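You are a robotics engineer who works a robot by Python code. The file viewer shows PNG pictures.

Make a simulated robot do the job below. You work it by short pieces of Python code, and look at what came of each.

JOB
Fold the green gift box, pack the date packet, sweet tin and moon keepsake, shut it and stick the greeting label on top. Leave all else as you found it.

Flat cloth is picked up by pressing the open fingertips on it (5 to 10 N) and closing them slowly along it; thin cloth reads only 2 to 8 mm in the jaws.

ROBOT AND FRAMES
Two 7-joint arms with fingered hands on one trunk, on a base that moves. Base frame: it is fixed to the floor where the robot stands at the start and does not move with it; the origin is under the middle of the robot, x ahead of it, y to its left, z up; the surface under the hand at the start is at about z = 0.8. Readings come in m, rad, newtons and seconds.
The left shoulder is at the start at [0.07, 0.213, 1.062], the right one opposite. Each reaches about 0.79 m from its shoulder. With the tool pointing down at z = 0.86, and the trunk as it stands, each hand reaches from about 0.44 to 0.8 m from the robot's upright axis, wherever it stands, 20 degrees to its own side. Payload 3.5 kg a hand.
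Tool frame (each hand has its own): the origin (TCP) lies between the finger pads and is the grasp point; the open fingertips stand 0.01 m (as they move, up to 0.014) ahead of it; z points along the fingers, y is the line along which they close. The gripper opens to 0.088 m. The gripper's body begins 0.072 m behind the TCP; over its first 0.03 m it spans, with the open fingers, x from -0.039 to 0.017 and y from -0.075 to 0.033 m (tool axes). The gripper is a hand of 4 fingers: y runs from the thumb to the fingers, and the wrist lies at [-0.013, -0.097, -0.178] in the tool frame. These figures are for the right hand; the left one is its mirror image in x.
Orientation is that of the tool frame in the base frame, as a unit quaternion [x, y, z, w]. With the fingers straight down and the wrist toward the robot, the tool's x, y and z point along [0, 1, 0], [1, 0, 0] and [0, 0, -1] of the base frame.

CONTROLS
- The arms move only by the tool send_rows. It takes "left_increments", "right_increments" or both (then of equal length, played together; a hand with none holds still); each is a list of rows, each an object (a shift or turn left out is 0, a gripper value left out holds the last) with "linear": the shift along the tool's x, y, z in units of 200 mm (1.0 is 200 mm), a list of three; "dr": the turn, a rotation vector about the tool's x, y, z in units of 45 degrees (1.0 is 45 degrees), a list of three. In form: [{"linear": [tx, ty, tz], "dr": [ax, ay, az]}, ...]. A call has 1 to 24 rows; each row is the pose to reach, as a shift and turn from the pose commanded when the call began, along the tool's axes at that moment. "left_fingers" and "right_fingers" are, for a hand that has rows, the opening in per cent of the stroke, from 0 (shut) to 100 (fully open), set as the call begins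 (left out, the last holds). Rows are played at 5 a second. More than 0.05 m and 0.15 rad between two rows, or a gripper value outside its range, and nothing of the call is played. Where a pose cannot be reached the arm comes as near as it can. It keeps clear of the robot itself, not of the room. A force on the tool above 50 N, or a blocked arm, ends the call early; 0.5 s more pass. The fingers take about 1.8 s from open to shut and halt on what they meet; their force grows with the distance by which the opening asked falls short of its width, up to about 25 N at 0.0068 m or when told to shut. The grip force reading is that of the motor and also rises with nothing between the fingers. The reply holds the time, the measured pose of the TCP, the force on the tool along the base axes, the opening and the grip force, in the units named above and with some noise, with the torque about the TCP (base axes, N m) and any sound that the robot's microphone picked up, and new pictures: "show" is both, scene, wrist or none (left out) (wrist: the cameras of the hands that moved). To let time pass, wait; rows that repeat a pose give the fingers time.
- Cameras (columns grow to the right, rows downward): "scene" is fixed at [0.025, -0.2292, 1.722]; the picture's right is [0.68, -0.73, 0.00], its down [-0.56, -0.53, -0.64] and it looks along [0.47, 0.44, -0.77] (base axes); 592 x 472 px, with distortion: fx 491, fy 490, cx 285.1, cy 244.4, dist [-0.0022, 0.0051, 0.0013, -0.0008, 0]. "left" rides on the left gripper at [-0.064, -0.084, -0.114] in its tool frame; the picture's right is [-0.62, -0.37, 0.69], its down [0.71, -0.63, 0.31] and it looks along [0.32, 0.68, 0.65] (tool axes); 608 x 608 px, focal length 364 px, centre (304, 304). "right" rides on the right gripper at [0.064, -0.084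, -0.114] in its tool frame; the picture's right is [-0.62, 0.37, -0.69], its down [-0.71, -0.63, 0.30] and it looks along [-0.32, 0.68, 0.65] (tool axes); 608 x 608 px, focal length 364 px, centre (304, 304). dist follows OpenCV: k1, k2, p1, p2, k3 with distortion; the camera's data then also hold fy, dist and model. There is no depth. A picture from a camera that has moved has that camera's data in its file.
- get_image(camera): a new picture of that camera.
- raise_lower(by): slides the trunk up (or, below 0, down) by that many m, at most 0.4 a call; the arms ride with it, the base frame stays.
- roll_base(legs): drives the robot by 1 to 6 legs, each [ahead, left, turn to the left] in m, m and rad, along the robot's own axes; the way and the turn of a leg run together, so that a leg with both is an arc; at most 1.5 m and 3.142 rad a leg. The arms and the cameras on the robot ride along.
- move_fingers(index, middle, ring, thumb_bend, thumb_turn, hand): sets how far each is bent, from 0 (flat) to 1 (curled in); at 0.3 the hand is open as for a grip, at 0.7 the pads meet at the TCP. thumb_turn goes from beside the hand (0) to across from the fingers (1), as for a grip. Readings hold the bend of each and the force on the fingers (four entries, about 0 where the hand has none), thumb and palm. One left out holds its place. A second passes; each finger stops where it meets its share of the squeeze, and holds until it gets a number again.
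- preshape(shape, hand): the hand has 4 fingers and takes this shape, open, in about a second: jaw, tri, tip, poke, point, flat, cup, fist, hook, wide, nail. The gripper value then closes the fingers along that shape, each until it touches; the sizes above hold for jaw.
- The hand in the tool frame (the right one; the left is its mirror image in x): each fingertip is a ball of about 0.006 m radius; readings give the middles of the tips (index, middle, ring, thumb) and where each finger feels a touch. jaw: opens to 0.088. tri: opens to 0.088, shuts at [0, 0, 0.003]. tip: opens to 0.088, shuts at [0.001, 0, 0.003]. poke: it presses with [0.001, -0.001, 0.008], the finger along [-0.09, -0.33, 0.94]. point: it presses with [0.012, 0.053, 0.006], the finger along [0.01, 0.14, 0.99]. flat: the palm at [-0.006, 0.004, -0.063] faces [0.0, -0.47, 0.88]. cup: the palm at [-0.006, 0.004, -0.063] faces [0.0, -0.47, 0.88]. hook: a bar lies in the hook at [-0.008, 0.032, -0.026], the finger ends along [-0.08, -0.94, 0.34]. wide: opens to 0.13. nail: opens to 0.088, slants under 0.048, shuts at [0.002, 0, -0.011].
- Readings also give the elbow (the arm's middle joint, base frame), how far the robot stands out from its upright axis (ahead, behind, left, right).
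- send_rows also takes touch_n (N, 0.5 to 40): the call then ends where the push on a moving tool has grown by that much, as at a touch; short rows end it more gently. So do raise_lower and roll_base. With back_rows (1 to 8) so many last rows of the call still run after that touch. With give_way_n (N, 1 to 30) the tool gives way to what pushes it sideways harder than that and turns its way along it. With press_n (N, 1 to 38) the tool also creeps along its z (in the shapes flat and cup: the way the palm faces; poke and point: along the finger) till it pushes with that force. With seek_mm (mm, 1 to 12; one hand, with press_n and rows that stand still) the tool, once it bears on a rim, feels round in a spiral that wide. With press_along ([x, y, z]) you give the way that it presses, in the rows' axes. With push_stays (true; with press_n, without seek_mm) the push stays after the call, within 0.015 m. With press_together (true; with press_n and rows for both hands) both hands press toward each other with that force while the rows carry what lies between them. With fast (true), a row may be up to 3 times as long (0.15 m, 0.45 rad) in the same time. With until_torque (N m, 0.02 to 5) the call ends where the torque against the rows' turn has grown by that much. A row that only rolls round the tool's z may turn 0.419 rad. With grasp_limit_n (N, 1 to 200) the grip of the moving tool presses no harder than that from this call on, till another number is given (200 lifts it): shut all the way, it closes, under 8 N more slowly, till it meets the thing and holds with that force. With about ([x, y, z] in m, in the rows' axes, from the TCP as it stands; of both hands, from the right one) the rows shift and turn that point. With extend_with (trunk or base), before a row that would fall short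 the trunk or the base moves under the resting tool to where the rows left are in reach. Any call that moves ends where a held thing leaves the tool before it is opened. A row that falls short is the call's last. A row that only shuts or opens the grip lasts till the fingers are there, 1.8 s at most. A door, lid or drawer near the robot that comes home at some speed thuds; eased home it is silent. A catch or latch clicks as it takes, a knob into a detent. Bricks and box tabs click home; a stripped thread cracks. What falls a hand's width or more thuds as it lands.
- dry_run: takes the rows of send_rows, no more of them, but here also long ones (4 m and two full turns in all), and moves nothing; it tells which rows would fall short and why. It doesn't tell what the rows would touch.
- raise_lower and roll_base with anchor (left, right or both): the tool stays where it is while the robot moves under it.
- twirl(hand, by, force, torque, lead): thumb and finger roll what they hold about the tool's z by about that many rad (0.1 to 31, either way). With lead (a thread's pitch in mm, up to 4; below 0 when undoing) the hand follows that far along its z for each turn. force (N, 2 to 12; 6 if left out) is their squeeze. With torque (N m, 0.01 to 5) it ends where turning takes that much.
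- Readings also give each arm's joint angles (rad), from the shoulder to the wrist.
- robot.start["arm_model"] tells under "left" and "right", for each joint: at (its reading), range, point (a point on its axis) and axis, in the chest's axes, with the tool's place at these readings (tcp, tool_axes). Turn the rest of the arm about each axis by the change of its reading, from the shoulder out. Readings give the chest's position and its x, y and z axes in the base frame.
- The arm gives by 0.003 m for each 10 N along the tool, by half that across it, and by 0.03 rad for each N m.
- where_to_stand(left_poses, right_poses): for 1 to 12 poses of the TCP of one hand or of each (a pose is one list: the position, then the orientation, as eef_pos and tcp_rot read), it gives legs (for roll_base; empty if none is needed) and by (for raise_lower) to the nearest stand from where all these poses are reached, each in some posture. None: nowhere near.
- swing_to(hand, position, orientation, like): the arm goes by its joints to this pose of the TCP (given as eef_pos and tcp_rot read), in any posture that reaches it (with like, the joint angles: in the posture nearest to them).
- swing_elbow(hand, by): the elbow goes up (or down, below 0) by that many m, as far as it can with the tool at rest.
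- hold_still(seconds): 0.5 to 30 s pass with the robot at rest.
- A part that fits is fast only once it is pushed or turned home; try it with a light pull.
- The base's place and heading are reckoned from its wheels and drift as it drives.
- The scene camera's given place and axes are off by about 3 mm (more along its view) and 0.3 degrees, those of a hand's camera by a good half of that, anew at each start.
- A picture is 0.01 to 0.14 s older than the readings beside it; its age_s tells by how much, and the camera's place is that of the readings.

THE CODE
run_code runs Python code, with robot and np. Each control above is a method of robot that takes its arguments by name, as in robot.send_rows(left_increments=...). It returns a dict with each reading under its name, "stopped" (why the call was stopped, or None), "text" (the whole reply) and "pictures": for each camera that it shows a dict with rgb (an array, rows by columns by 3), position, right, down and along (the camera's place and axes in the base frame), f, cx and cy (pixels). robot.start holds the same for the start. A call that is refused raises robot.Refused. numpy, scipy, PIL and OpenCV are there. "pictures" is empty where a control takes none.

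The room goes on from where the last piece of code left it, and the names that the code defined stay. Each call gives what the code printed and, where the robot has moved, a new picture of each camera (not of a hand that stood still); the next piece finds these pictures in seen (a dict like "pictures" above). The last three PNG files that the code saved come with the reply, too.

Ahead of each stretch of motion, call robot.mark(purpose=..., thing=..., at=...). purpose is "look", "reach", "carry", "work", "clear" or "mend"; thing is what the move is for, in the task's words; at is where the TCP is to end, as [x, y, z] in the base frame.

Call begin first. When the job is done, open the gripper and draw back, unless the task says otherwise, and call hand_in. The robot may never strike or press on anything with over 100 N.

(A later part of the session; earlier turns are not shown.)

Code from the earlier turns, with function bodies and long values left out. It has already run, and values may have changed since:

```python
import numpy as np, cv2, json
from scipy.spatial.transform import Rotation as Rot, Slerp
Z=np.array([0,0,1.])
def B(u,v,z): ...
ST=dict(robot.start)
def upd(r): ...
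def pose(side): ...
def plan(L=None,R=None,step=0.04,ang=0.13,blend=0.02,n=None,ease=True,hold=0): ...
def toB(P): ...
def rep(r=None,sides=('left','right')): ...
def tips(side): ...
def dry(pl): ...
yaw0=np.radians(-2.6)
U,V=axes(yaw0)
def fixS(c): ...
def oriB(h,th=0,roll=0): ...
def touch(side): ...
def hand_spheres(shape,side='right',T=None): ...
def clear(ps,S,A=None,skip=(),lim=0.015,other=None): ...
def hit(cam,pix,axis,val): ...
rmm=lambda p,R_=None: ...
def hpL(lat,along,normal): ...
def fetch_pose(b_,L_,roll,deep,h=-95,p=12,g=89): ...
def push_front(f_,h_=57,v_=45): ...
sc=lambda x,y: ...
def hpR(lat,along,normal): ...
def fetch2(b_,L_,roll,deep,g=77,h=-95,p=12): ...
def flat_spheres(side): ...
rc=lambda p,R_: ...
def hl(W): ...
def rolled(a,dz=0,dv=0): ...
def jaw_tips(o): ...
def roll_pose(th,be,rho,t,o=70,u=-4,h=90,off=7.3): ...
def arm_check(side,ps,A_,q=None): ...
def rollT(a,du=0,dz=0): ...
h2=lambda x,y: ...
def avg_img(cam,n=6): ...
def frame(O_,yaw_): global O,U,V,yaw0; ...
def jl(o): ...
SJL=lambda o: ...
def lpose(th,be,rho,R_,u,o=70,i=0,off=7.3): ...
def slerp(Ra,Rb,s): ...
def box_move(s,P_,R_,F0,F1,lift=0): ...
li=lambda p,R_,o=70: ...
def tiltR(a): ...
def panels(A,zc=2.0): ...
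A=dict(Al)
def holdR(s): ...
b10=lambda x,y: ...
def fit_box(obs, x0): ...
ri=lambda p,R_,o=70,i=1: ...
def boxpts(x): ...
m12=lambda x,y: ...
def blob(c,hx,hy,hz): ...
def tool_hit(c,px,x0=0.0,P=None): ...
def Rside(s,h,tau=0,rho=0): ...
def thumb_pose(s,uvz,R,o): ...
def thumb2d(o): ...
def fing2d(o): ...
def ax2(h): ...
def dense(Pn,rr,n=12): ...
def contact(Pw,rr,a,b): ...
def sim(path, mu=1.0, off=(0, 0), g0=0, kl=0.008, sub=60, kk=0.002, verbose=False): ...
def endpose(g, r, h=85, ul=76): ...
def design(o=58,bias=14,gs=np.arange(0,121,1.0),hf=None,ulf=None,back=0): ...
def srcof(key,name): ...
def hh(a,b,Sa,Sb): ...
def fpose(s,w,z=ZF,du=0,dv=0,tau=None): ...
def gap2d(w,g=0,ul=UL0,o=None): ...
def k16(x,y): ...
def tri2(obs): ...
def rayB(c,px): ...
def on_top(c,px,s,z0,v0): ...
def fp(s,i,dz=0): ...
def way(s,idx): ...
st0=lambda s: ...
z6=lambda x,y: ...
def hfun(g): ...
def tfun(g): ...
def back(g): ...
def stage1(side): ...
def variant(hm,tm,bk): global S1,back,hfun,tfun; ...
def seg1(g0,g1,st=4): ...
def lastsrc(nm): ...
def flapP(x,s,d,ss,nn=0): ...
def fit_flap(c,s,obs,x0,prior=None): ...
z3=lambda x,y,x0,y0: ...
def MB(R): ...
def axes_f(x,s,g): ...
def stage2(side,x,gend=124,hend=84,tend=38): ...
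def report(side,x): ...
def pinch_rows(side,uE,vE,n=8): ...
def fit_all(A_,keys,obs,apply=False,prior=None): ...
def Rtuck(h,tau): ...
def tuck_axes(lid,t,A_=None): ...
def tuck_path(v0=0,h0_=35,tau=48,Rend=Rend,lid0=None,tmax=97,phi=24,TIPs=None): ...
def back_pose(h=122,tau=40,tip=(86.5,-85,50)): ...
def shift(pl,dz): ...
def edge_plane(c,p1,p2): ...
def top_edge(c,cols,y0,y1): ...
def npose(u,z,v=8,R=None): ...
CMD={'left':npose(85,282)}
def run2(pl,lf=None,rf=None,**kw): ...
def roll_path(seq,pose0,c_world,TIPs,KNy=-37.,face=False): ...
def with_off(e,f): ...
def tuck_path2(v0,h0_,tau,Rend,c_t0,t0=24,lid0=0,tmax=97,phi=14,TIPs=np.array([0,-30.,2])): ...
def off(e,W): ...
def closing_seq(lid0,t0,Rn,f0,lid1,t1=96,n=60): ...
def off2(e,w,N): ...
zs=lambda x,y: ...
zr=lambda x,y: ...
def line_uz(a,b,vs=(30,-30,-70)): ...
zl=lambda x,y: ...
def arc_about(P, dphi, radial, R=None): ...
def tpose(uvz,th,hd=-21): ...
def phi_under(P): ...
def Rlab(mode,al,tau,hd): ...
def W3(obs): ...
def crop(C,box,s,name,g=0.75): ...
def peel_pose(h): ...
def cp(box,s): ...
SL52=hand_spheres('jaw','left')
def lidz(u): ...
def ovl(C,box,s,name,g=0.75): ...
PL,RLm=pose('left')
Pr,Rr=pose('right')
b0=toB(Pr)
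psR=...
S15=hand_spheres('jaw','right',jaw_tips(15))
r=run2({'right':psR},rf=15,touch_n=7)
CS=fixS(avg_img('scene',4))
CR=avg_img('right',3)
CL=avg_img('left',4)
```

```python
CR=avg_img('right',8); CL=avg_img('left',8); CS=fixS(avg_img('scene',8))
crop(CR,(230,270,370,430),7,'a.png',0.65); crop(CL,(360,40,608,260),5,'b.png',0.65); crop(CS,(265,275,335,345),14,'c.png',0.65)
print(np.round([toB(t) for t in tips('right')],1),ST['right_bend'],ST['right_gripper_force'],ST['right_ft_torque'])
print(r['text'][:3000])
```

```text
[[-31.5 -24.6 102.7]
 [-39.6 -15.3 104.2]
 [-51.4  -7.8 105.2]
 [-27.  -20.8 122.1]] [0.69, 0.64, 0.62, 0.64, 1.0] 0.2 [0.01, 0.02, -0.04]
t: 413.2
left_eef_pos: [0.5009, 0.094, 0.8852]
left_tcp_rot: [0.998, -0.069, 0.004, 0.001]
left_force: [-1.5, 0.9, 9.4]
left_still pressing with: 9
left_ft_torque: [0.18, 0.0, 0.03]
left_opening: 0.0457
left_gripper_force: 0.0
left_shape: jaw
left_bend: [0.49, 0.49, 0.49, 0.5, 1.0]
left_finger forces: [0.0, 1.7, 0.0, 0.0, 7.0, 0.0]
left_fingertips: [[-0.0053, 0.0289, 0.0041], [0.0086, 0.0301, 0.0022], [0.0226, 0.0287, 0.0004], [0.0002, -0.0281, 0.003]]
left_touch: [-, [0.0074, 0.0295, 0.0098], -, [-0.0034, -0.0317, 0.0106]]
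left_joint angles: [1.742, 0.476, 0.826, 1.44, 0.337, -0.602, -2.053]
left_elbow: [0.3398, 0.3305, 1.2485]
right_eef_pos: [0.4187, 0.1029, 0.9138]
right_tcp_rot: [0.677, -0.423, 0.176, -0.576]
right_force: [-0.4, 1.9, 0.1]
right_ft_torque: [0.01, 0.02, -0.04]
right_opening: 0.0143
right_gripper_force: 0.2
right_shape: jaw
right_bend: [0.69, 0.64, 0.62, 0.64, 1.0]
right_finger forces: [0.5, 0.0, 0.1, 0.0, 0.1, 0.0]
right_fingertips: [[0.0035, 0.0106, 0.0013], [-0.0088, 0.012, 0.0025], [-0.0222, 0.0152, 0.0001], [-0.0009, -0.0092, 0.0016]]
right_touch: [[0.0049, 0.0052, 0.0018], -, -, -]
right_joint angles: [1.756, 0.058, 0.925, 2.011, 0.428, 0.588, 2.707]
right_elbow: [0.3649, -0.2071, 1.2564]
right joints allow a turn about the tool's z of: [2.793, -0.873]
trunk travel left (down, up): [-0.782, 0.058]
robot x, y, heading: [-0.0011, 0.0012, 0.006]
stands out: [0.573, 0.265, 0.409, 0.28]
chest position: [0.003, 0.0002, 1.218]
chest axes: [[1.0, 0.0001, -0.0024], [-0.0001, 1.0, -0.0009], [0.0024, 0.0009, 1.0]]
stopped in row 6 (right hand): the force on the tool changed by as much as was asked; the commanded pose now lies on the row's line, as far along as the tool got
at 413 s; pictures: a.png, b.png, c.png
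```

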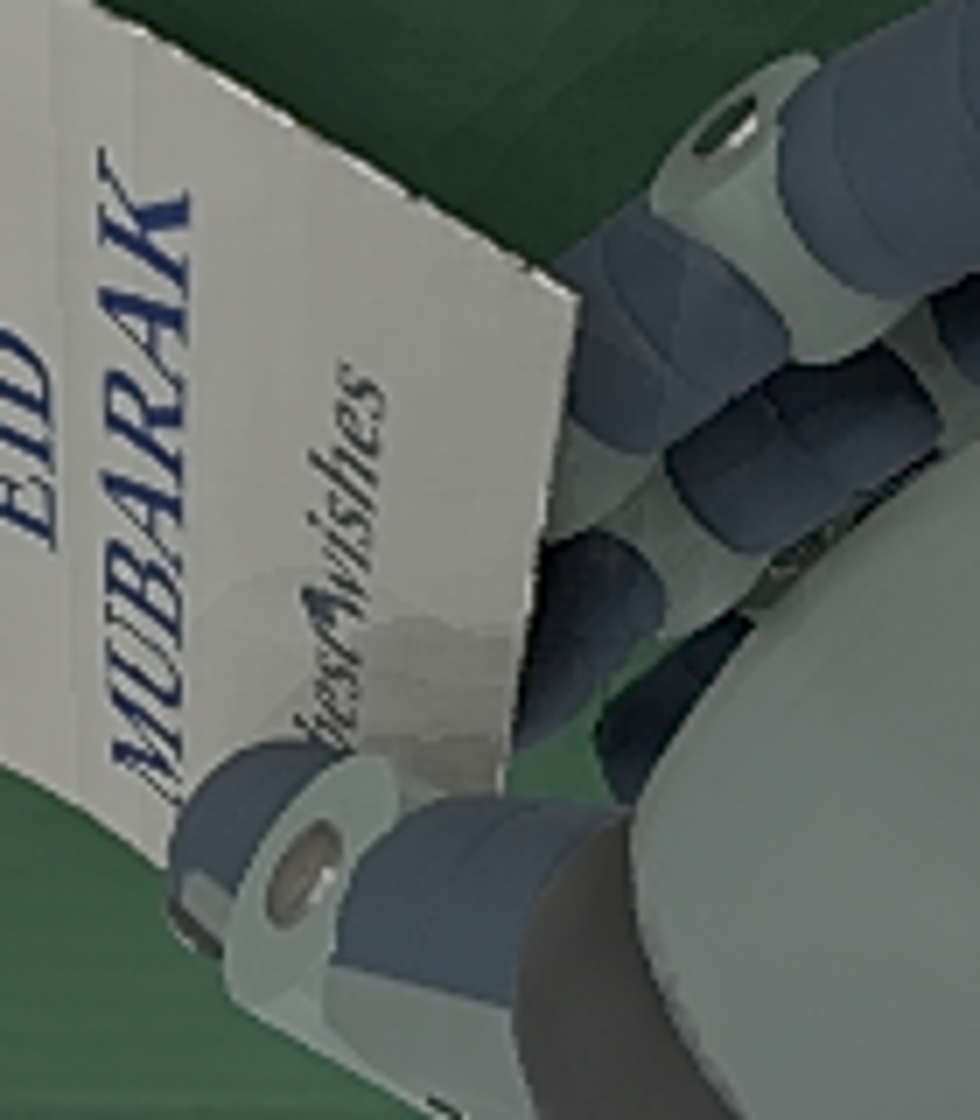

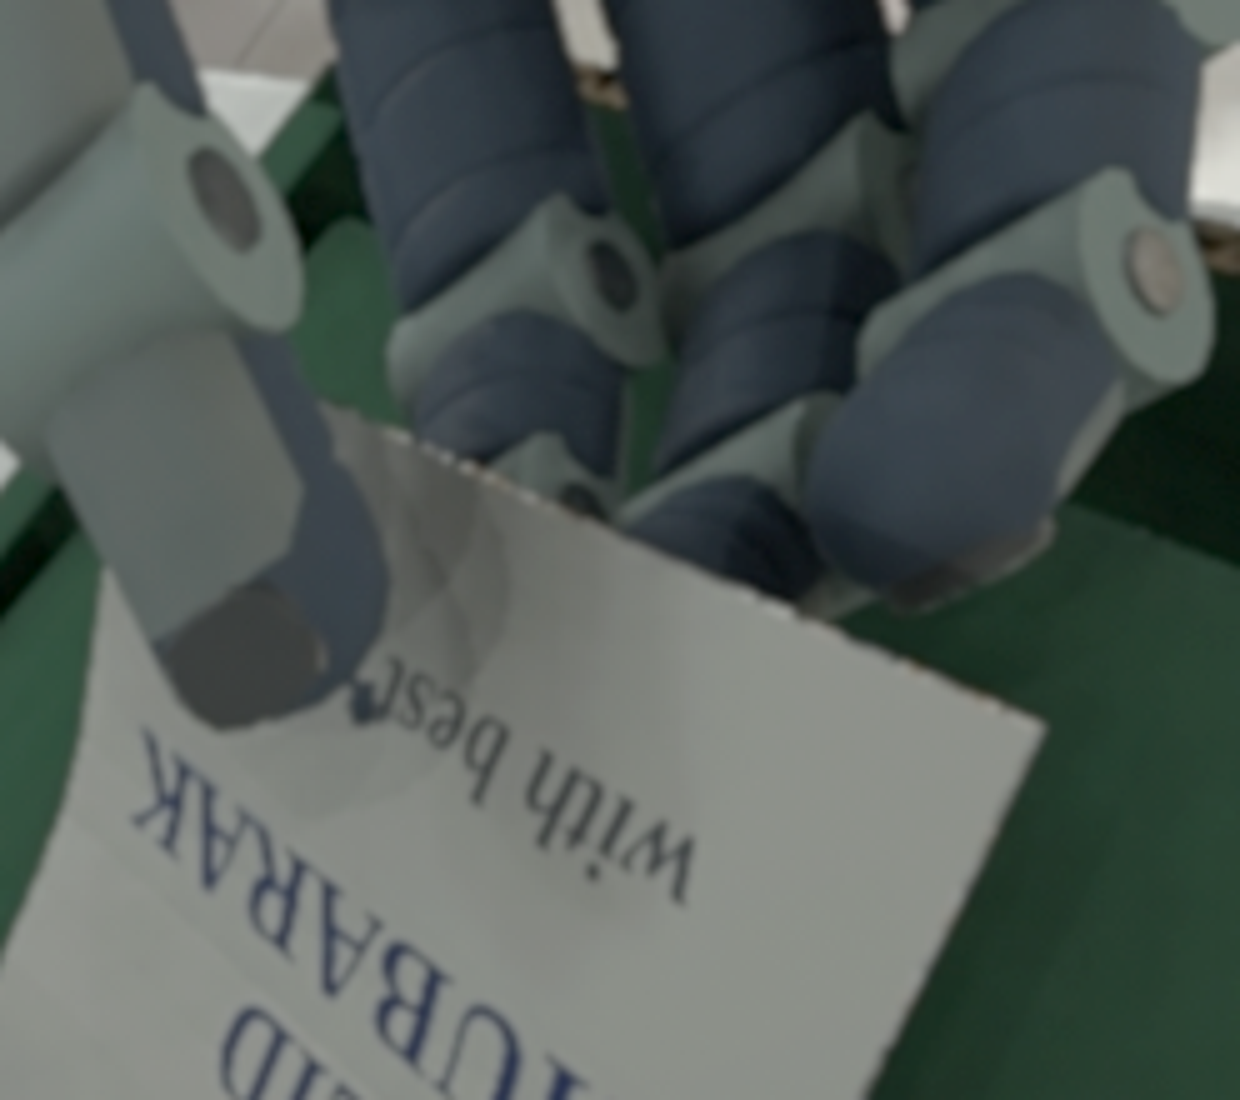

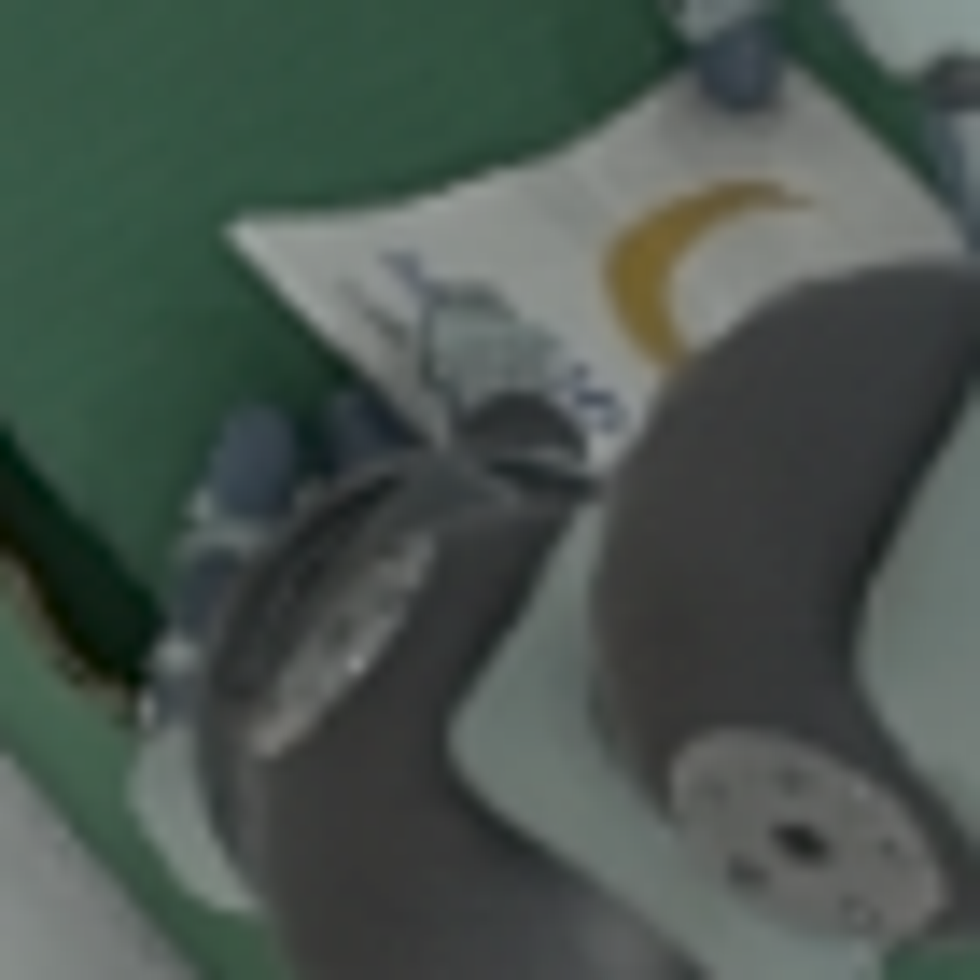

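```python
fR=cp((0,150),3); fL=cp((200,60),2.5); fS=cp((230,230),6)
fRz=cp((230,270),7); fLz=cp((360,40),5); fSz=cp((265,275),14)
print('spot',tri2([(CR,fRz(315,600)),(CL,fLz(366,703))]))
print('nl',tri2([(CL,fLz(1046,724)),(CS,fSz(226,228))]))
print('nr',tri2([(CR,fRz(580,295)),(CL,fLz(118,305))]),[hit(CR,fRz(580,295),1,v_) for v_ in (-59,-56)])
print('right edge',[hit(CR,fR(*p),1,-58).tolist() for p in ((203,257),(430,267),(490,273),(560,297),(650,333),(740,370),(840,428),(937,486))])
print('left edge',[hit(CL,fL(*p),1,18.5).tolist() for p in ((412,1021),(600,868),(650,805),(728,690),(768,635),(830,510),(922,313))])
print('M of MUBARAK',tri2([(CR,fRz(113,757)),(CL,fLz(640,1098))]))
print('K',tri2([(CR,fRz(100,150)),(CL,fLz(133,827))]),tri2([(CR,fRz(192,190)),(CL,fLz(140,730))]))
fit_all(A,[],[(CS,fS(473,890),None,(-76,-118,0))]) if False else None
print('hinge R',hit(CR,fR(3,85),2,75.5),hit(CR,fR(90,265),2,75.5),hit(CR,fR(250,600),2,75.5),hit(CR,fR(372,848),2,75.5))
print('front R',hit(CR,fR(1197,15),2,69),hit(CR,fR(1108,342),2,69))
```

```text
spot (array([-26.8, -23.5, 106.3]), [1.8, 1.8])
nl (array([-40.6,  16.9, 115.9]), [0.2, 0.2])
nr (array([-39.1, -59.2, 115.1]), [1.2, 1.2]) [array([-38. , -59. , 114.5]), array([-38.3, -56. , 111.4])]
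right edge [[63.5, -58.0, 75.8], [33.1, -58.0, 74.6], [24.7, -58.0, 75.2], [13.8, -58.0, 79.9], [0.3, -58.0, 86.9], [-12.5, -58.0, 93.7], [-26.0, -58.0, 104.0], [-37.9, -58.0, 113.4]]
left edge [[60.8, 18.5, 76.6], [24.4, 18.5, 74.2], [12.5, 18.5, 79.2], [-5.3, 18.5, 89.5], [-12.6, 18.5, 93.2], [-25.1, 18.5, 104.6], [-39.4, 18.5, 118.7]]
M of MUBARAK (array([-15.7,   5. ,  98.5]), [4.7, 4.7])
K (array([-12.6, -47.5,  92.5]), [1.6, 1.6]) (array([-18.4, -48.9,  97.2]), [1.5, 1.5])
hinge R [ 79.5 -81.3  75.5] [ 79.9 -55.2  75.5] [81.6 17.3 75.5] [ 82.8 110.3  75.5]
front R [-67.4 -99.   69. ] [-66.5 -48.5  69. ]
at 413 s; pictures: none, as the robot has not moved
```

```python
Pr,Rr=pose('right'); CMD.pop('right',None)
Cpt=B(-26.8,-23.5,106.3)
def rollpose(axis,ang,back=0,up=0):
    Q=Rot.from_rotvec(np.array(axis)/np.linalg.norm(axis)*np.radians(ang)).as_matrix()
    return (Cpt+Q@(Pr-Cpt)-U*back/1000+Z*up/1000,Q@Rr)
for nm,ax in (('v',V),('toolx',-Rr[:,0]),('mix',V-Rr[:,0]),('v+roll',V+0.4*U)):
    ps=[rollpose(ax,a_) for a_ in np.arange(5,51,5)]
    print(nm,np.round([np.dot(ax,U),np.dot(ax,V),ax[2]],2),dry({'right':ps}).split('right fingertips')[0])
    print(clear(ps,S15,A,other=(SL52,pose('left')),lim=0.03,skip=[n for n in panels(A) if n not in ('lid','f','sr','tr')]))
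```

```text
v [0. 1. 0.] every row is in reach

{'body/f': (28, 0), 'fingers/f': (17, 0), 'fingers/lid': (17, 0)}
toolx [-0.68  0.69  0.25] every row is in reach

{'body/f': (30, 0), 'fingers/f': (17, 0), 'fingers/lid': (18, 0), 'wrist/other wrist': (25, 9)}
mix [-0.68  1.69  0.25] every row is in reach

{'body/f': (29, 0), 'fingers/f': (18, 0), 'fingers/lid': (18, 0), 'thumb/other body': (27, 9)}
v+roll [0.4 1.  0. ] every row is in reach

{'body/f': (26, 0), 'fingers/f': (17, 0), 'fingers/lid': (16, 0)}
at 413 s; pictures: scene
```

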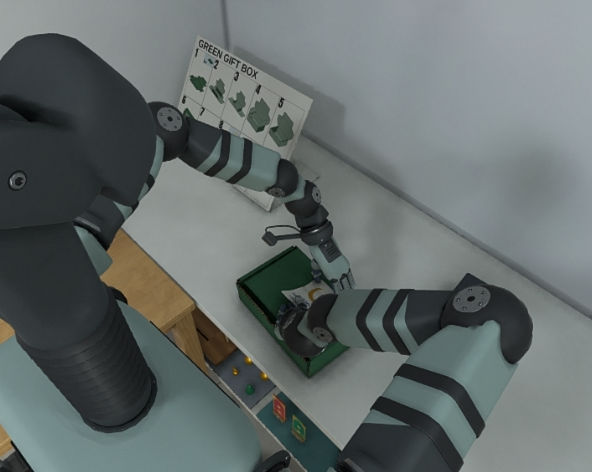

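```python
robot.mark(purpose='work',thing='greeting label',at=pose('left')[0].tolist())
r=upd(robot.send_rows(left_increments=[{'linear':[0,0,0],'dr':[0,0,0]}]*3,press_n=15,push_stays=True)); rep(r,('left',))
Pr,Rr=pose('right'); CMD.pop('right',None)
ps=[rollpose(V,a_,back=6*a_/36,up=-6.4*a_/36) for a_ in np.arange(4,36.1,4)]
robot.mark(purpose='mend',thing='greeting label',at=ps[-1][0].tolist())
r=run2({'right':ps},touch_n=9)
rep(None,('left',)); print(touch('left'),touch('right'),ST['right_fingertips'],ST['right_bend'])
CS=fixS(avg_img('scene',4)); CR=avg_img('right',3); CL=avg_img('left',4)
ovl(CR,(0,150,400,480),3,'a.png'); ovl(CL,(200,60,608,480),2.5,'b.png'); ovl(CS,(230,230,390,390),6,'c.png')
```

```text
t=414.3 stopped: None
   | left joints allow a turn about the tool's z of: [2.094, -2.269]
  left B [ 51.7 -21.1  84.9] ang [-98.    0.3   0.8] F [-1.5, 0.6, 15.0] open 0.0457 ff [0.4, 6.0, 0.1, 0.0, 8.8, 0.0] q [ 1.74  0.48  0.83  1.44  0.33 -0.6  -2.05]
t=417.2 stopped: None
   | right joints allow a turn about the tool's z of: [1.571, -1.222]
  right B [-31.8 -23.5 107.4] ang [-157.6  -32.2  -36.9] F [0.0, -0.1, -0.4] open 0.0127 ff [0.1, 0.0, 0.0, 0.1, 0.0, 0.1] q [ 1.7   0.2   1.02  1.74  0.4  -0.22  2.81]
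  left B [ 51.7 -20.6  84.5] ang [-98.    0.7   0.9] F [-2.1, 2.2, 15.4] open 0.0452 ff [0.7, 5.3, 0.1, 0.0, 9.2, 0.0] q [ 1.74  0.48  0.83  1.44  0.33 -0.61 -2.06]
[[43.0, -51.3, 75.3], [59.7, -49.7, 75.1], None, [49.2, 12.3, 75.1]] [[-32.6, -25.2, 99.5], None, None, None] [[0.0053, 0.0131, 0.0035], [-0.0088, 0.012, 0.0025], [-0.0225, 0.0128, 0.0005], [0.0, -0.0135, 0.0022]] [0.64, 0.64, 0.64, 0.64, 1.0]
at 417 s; pictures: scene, right, a.png, b.png, c.png
```

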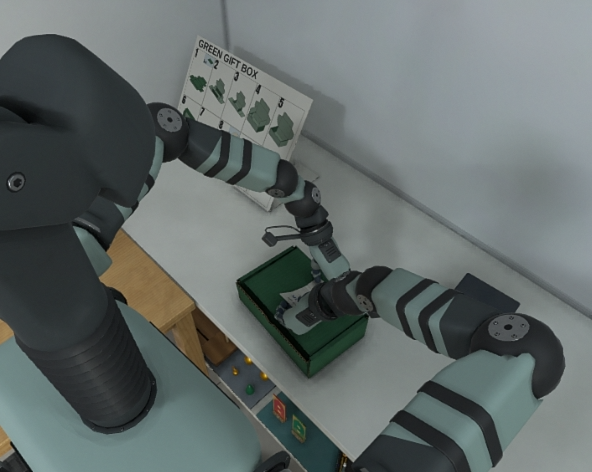

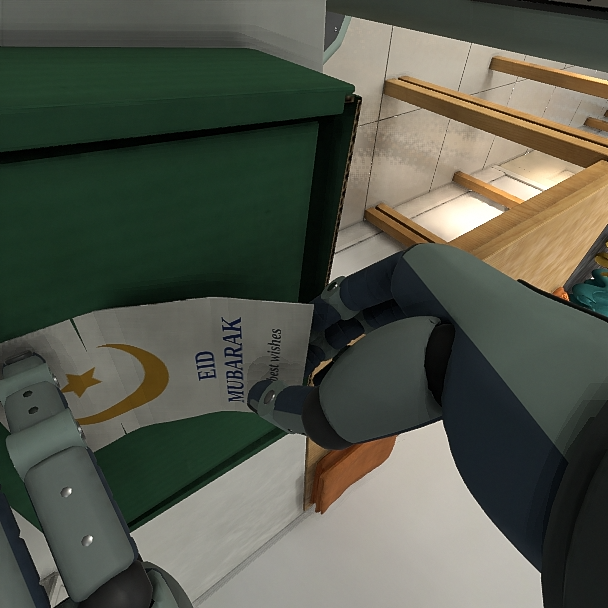

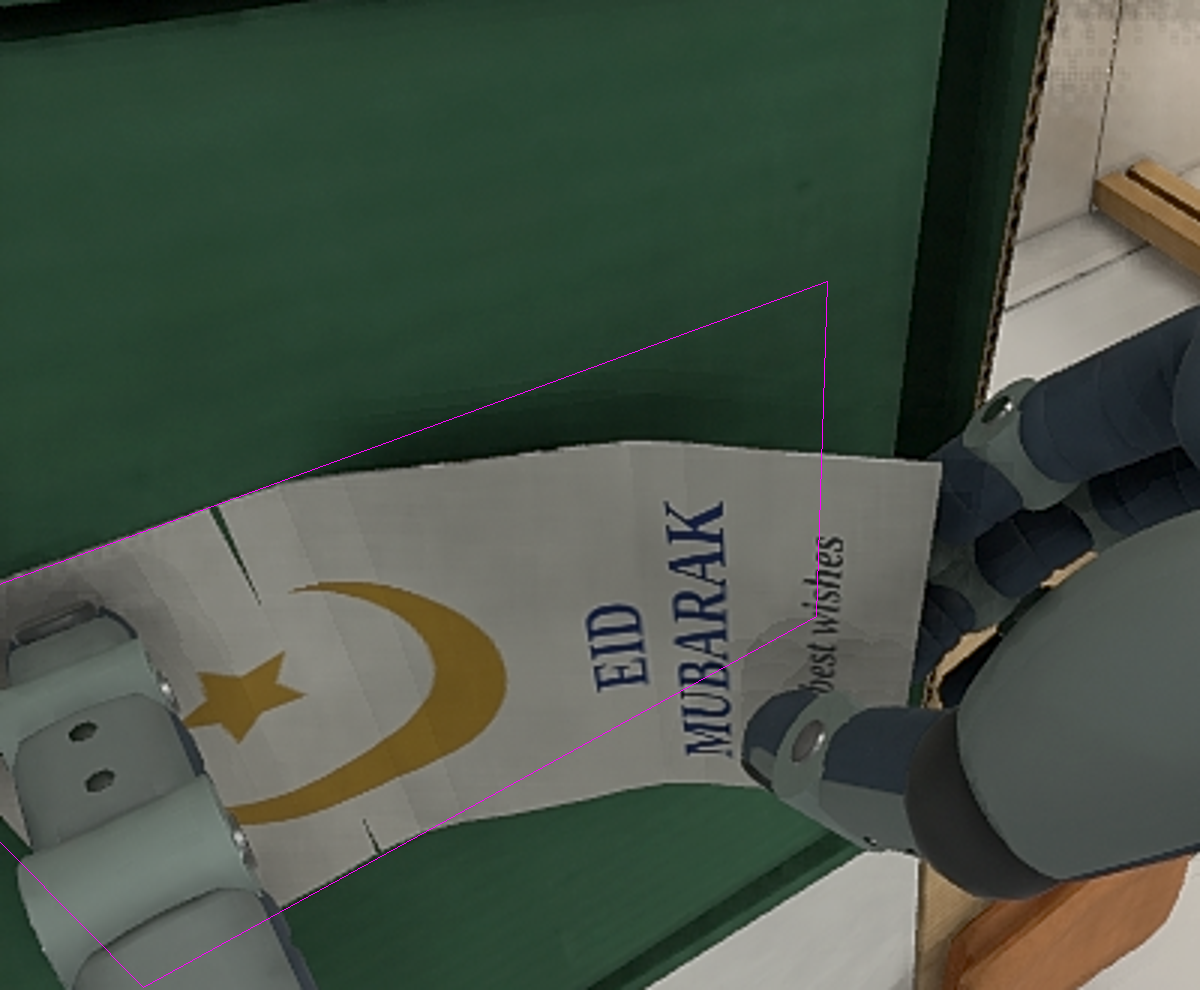

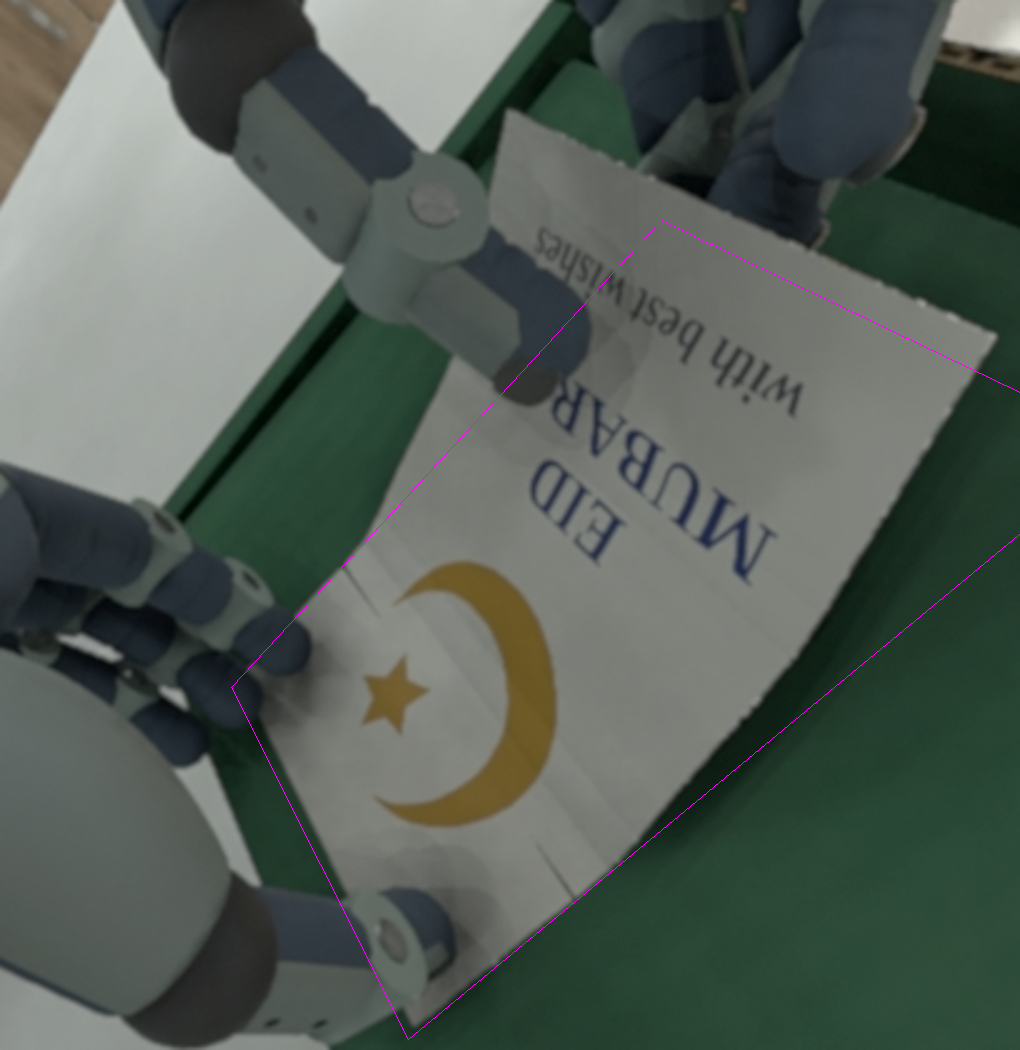

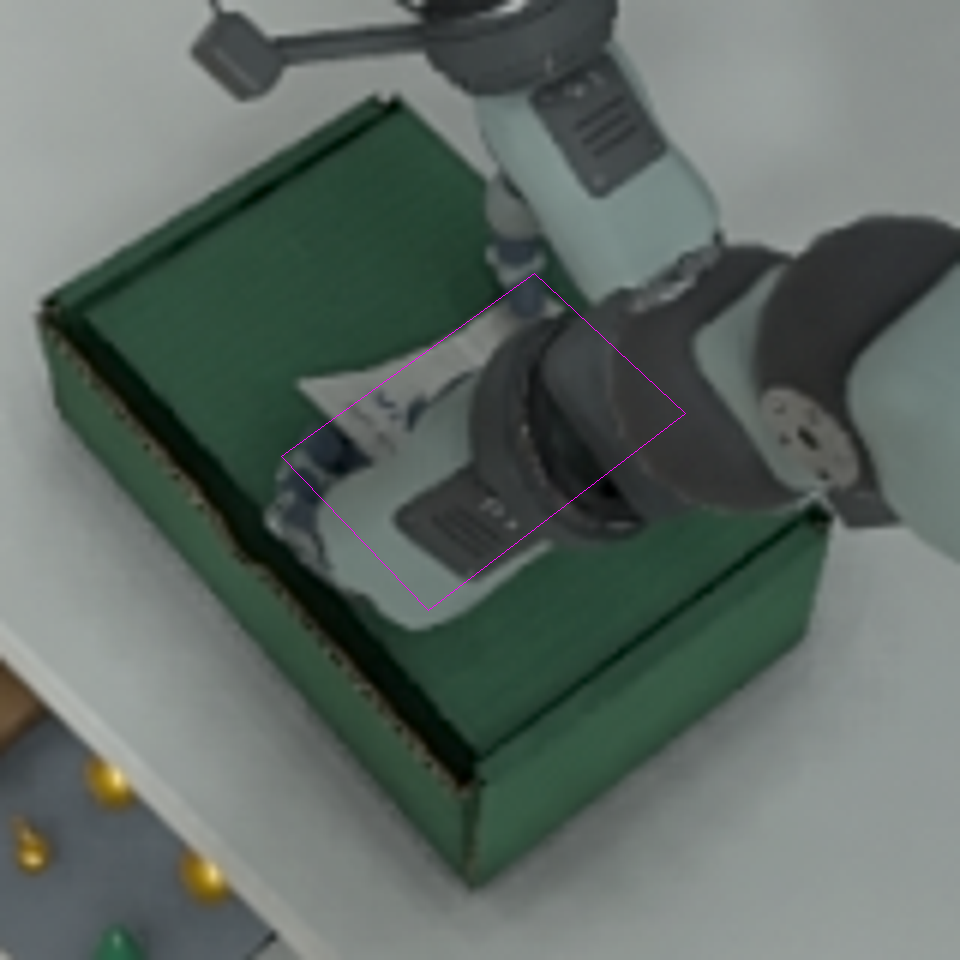

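```python
Pc,Rc=CMD['right']
ps=[(Pc-U*d_/1000-V*e_/1000+Z*h_/1000,Rc) for d_,e_,h_ in [(3,0,0),(8,0,0),(13,0,0.5),(18,0.5,1),(23,1.5,2),(28,3,3),(33,5.5,4),(37,9,5)]]
robot.mark(purpose='clear',thing='greeting label',at=ps[-1][0].tolist())
r=run2({'right':ps},touch_n=6)
rep(None,('left',)); print(touch('left'),touch('right'))
CS=fixS(avg_img('scene',4)); CR=avg_img('right',3); CL=avg_img('left',4)
ovl(CR,(0,150,400,480),3,'a.png'); ovl(CL,(200,60,608,480),2.5,'b.png'); ovl(CS,(230,230,390,390),6,'c.png')
```

```text
t=419.5 stopped: None
   | right joints allow a turn about the tool's z of: [1.396, -1.222]
  right B [-68.7 -31.7 112.9] ang [-157.6  -32.2  -36.9] F [0.4, -0.8, 0.1] open 0.0127 ff [0.1, 0.0, 0.0, 0.1, 0.0, 0.0] q [ 1.72  0.23  1.03  1.9   0.41 -0.1   2.86]
  left B [ 51.9 -21.   85.3] ang [-98.    0.3   0.9] F [-1.5, 0.5, 16.4] open 0.047 ff [0.1, 7.4, 0.0, 0.0, 8.9, 0.1] q [ 1.74  0.48  0.83  1.44  0.33 -0.6  -2.06]
[None, [59.7, -48.5, 75.9], None, [48.8, 11.7, 75.1]] [[-69.6, -33.4, 105.0], None, None, None]
at 420 s; pictures: scene, right, a.png, b.png, c.png
```

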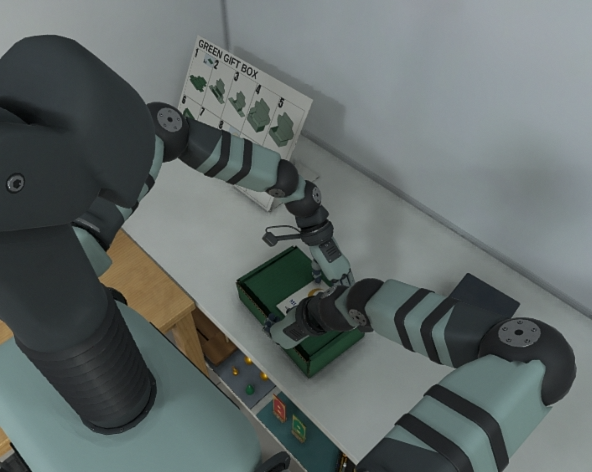

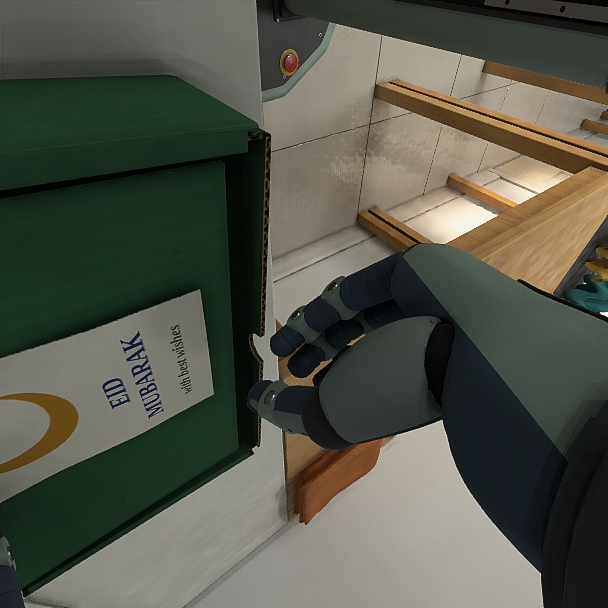

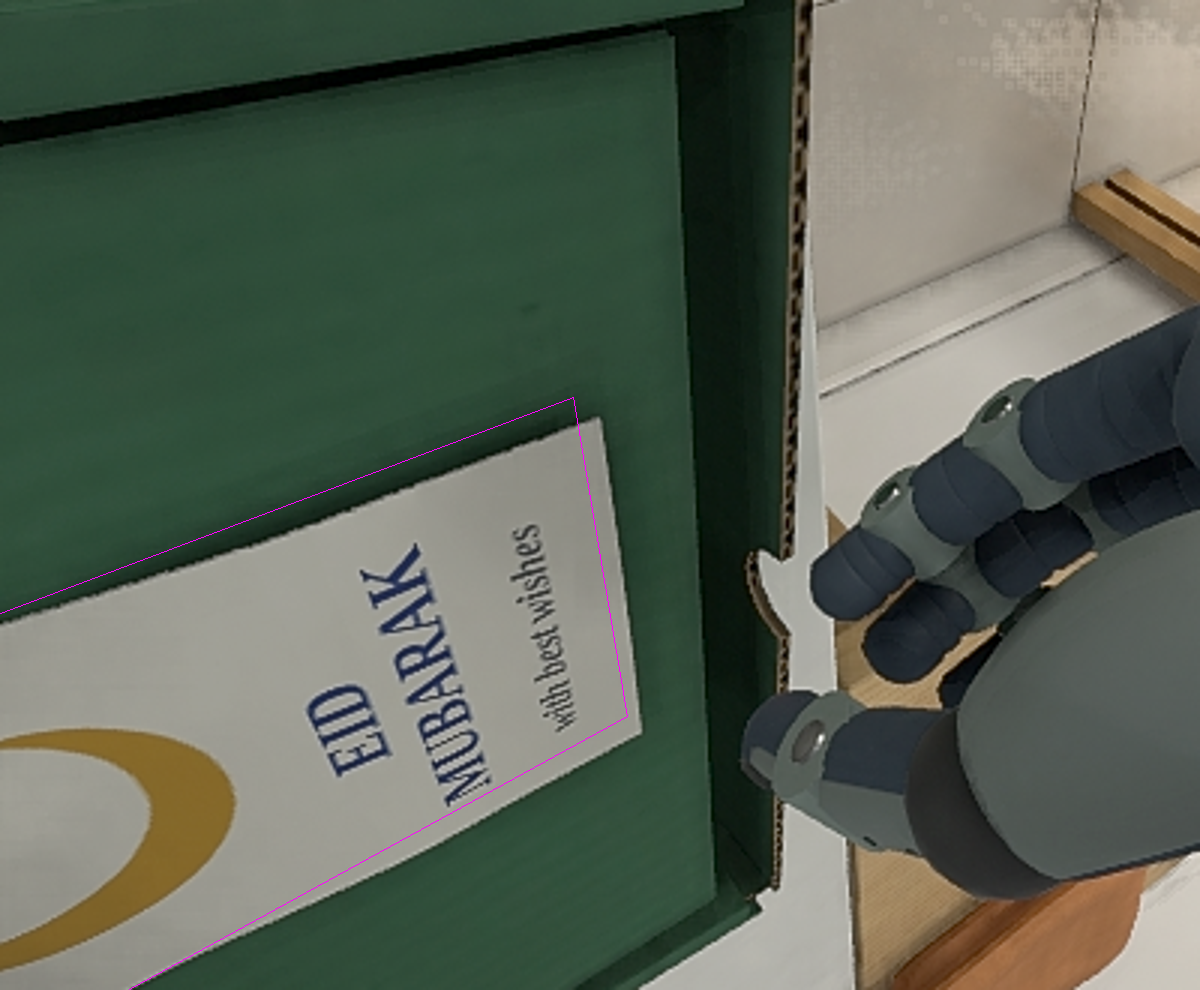

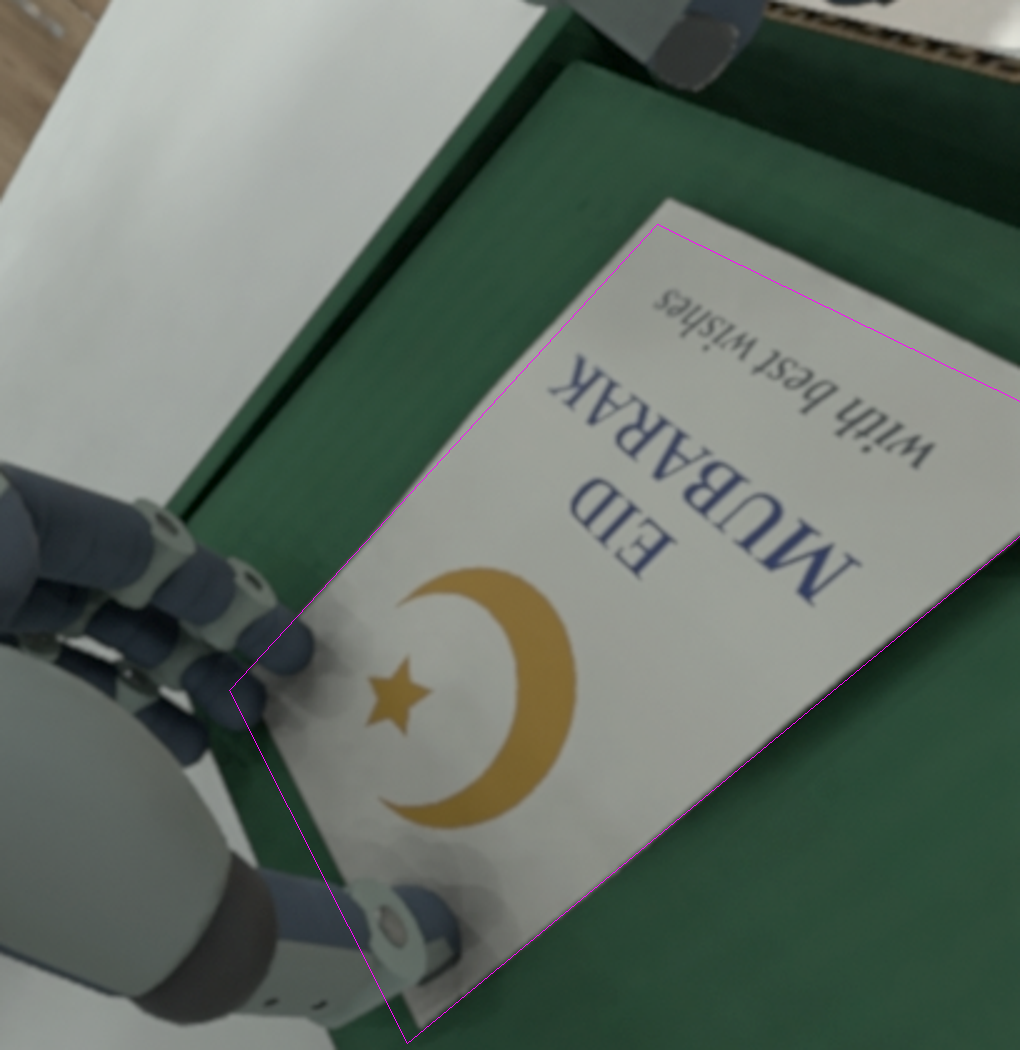

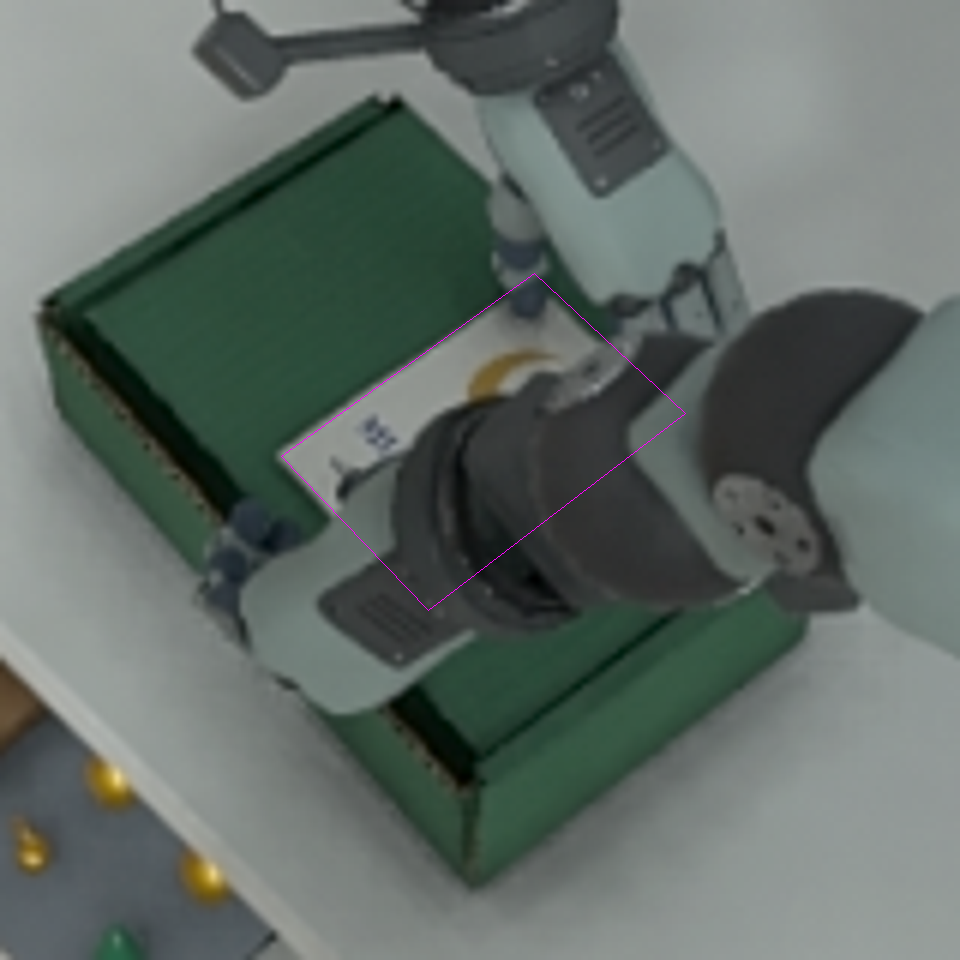

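```python
PN=panels(A)
for n in ('lid','tuck','dl','dr'):
    M,poly=PN[n]; print(n,np.round([(M@np.r_[p,[0]*(3-len(p)),1])[:3] for p in poly],0).tolist())
fR=cp((0,150),3); fL=cp((200,60),2.5); fS=cp((230,230),6)
print('lid FR corner',tri2([(CR,fR(673,33)),(CL,fL(580,60))]))
print('lab nr',tri2([(CR,fR(600,416)),(CL,fL(668,197))]),'nl',tri2([(CR,fR(641,733)),(CS,fS(276,452))]))
import linecache
keys=[k_ for k_ in linecache.cache if str(k_).startswith('code')]
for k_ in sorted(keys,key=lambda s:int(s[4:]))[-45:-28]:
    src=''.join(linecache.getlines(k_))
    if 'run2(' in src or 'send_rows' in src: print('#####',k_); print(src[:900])
```

```text
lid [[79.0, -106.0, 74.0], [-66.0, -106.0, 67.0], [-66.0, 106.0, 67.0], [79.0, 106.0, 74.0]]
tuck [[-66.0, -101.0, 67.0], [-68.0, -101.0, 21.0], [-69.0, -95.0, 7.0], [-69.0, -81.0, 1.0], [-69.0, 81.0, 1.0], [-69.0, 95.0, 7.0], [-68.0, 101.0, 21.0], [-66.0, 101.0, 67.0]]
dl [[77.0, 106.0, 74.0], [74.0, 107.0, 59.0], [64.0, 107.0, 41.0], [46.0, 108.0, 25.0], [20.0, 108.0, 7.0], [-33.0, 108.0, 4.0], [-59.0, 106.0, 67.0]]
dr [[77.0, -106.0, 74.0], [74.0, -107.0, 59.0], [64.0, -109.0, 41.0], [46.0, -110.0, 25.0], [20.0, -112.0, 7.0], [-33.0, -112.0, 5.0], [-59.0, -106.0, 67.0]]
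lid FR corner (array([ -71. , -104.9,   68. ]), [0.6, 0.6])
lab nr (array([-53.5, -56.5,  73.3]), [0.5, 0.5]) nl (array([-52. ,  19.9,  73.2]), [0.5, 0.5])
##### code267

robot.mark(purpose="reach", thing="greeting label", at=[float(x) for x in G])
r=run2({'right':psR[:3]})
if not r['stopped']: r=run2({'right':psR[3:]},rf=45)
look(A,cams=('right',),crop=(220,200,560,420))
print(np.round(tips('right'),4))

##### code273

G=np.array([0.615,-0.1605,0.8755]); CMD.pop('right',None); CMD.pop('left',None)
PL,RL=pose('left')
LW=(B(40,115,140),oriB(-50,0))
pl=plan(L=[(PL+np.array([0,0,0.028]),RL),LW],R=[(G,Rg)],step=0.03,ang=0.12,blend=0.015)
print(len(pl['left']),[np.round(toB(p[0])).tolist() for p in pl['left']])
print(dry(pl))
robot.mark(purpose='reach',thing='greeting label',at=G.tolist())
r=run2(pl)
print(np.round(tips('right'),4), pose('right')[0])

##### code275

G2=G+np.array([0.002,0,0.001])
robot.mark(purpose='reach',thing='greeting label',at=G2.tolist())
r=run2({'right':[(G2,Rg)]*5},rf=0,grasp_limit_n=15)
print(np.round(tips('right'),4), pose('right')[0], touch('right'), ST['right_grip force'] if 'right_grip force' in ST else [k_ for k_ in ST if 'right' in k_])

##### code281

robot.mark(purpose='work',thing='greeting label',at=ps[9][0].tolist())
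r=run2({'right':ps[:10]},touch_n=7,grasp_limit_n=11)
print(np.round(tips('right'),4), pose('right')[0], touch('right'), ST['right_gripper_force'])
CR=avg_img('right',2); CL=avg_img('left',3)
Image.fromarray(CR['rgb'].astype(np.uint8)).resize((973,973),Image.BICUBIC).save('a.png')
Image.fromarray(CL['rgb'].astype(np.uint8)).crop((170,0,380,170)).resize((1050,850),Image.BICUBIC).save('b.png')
at 420 s; pictures: none, as the robot has not moved
```

```python
frame(B(-2.5,0,0),np.degrees(yaw0)-0.8)
print(np.round(oriB(90,30),2))
S30=hand_spheres('jaw','right',jaw_tips(30))
wipe=[(B(u_,-19.7,85),oriB(-90,0)) for u_ in np.linspace(52,-44,9)]
CMD.pop('right',None)
for h_,t_ in ((90,30),(105,30),(120,30),(75,30)):
    Rh=oriB(h_,t_); T3=jaw_tips(30)/1000@Rh.T
    Ph=B(5,-97,lidz(5)+6.5)-T3[:2].mean(0)
    cl={}
    for w_ in wipe:
        c_=clear([(Ph,Rh)],S30,A,other=(SL52,w_),lim=0.025,skip=[n for n in panels(A) if n not in ('lid','f','sr','tr')])
        for k_,v_ in c_.items(): cl[k_]=min(cl.get(k_,99),v_[0])
    pl=plan(R=[(B(-45,-85,120),slerp(pose('right')[1],Rh,0.6)),(Ph+Z*0.022,Rh),(Ph+Z*0.008,Rh)],step=0.03,ang=0.13,blend=0.02)
    print(h_,t_,np.round(toB(Ph),1),np.round([toB(Ph+t) for t in T3],1).tolist(),cl,len(pl['right']),dry(pl).split('right fingertips')[0])
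    print('   path',clear(pl['right'],S30,A,other=(SL52,pose('left')),lim=0.015,skip=[n for n in panels(A) if n not in ('lid','f','sr','tr')]))
print(dry({'left':wipe}))
```

```text
[[-0.99  0.13  0.07]
 [ 0.15  0.86  0.49]
 [ 0.    0.5  -0.87]]
90 30 [   3.  -115.    71.7] [[-2.0, -97.1, 78.5], [12.0, -96.9, 78.7], [26.0, -98.4, 81.3], [3.0, -131.2, 60.0]] {'fingers/sr': 14, 'fingers/tr': 8, 'fingers/lid': 2, 'fingers/other fingers': 18, 'thumb/sr': 5, 'thumb/tr': 12, 'thumb/lid': 20} 17 right hand would fall short: row 9, 10, 11, 12, 13, 14, 15, 16, 17 (row 9: joint 3, 5, 7 at its end (1 is at the shoulder); short by 0.007 m and 0.14 rad; another posture of the arm reaches the last pose; with extend_with the robot looks for a place from which the rows are in reach)

   path {'thumb/sr': (5, 16), 'thumb/tr': (6, 15), 'fingers/tr': (12, 16), 'fingers/lid': (10, 16)}
105 30 [   7.7 -114.9   71.7] [[-1.7, -98.9, 78.5], [11.7, -95.1, 78.7], [25.6, -92.9, 81.3], [11.9, -130.6, 60.0]] {'fingers/sr': 13, 'fingers/tr': 7, 'fingers/lid': 2, 'fingers/other fingers': 12, 'thumb/sr': 5, 'thumb/tr': 11, 'thumb/lid': 19} 16 right hand would fall short: row 9, 10, 11, 12, 13, 14, 15, 16 (row 9: joint 5, 7 at its end (1 is at the shoulder); short by 0.007 m and 0.14 rad; another posture of the arm reaches the last pose; with extend_with the robot looks for a place from which the rows are in reach)

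   path {'thumb/sr': (5, 15), 'thumb/tr': (5, 14), 'fingers/tr': (11, 15), 'fingers/lid': (10, 15)}
120 30 [  12.3 -113.6   71.7] [[-1.0, -100.6, 78.5], [11.0, -93.4, 78.7], [23.9, -87.7, 81.3], [20.4, -127.6, 60.0]] {'fingers/sr': 11, 'fingers/tr': 5, 'fingers/lid': 2, 'fingers/other fingers': 7, 'thumb/sr': 2, 'thumb/tr': 8, 'thumb/lid': 17} 15 right hand would fall short: row 9, 10, 11, 12, 13, 14, 15 (row 9: joint 5, 7 at its end (1 is at the shoulder); short by 0.006 m and 0.087 rad; another posture of the arm reaches the last pose; with extend_with the robot looks for a place from which the rows are in reach)

   path {'thumb/sr': (2, 14), 'thumb/tr': (3, 13), 'fingers/sr': (15, 14), 'fingers/tr': (10, 14), 'fingers/lid': (10, 14), 'thumb/lid': (14, 14)}
75 30 [  -1.6 -113.9   71.7] [[-1.8, -95.3, 78.5], [11.8, -98.7, 78.7], [24.9, -103.8, 81.3], [-5.8, -129.5, 60.0]] {'fingers/sr': 9, 'fingers/tr': 4, 'fingers/lid': 2, 'thumb/sr': 4, 'thumb/tr': 11, 'thumb/lid': 18, 'fingers/other fingers': 17} 19 right hand would fall short: row 9, 10, 11, 12, 13, 14, 15, 16, 17, 18, 19 (row 9: joint 3, 7 at its end (1 is at the shoulder); short by 0.003 m and 0.07 rad; another posture of the arm reaches the last pose; with extend_with the robot looks for a place from which the rows are in reach)

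   path {'thumb/sr': (4, 18), 'thumb/tr': (4, 17), 'fingers/sr': (14, 18), 'fingers/tr': (10, 18), 'fingers/lid': (10, 18)}
every row is in reach
left fingertips at the last pose, as now bent (base frame): [[0.394, 0.084, 0.879], [0.407, 0.082, 0.879], [0.421, 0.078, 0.883], [0.407, 0.14, 0.88]]
at 420 s; pictures: scene
```

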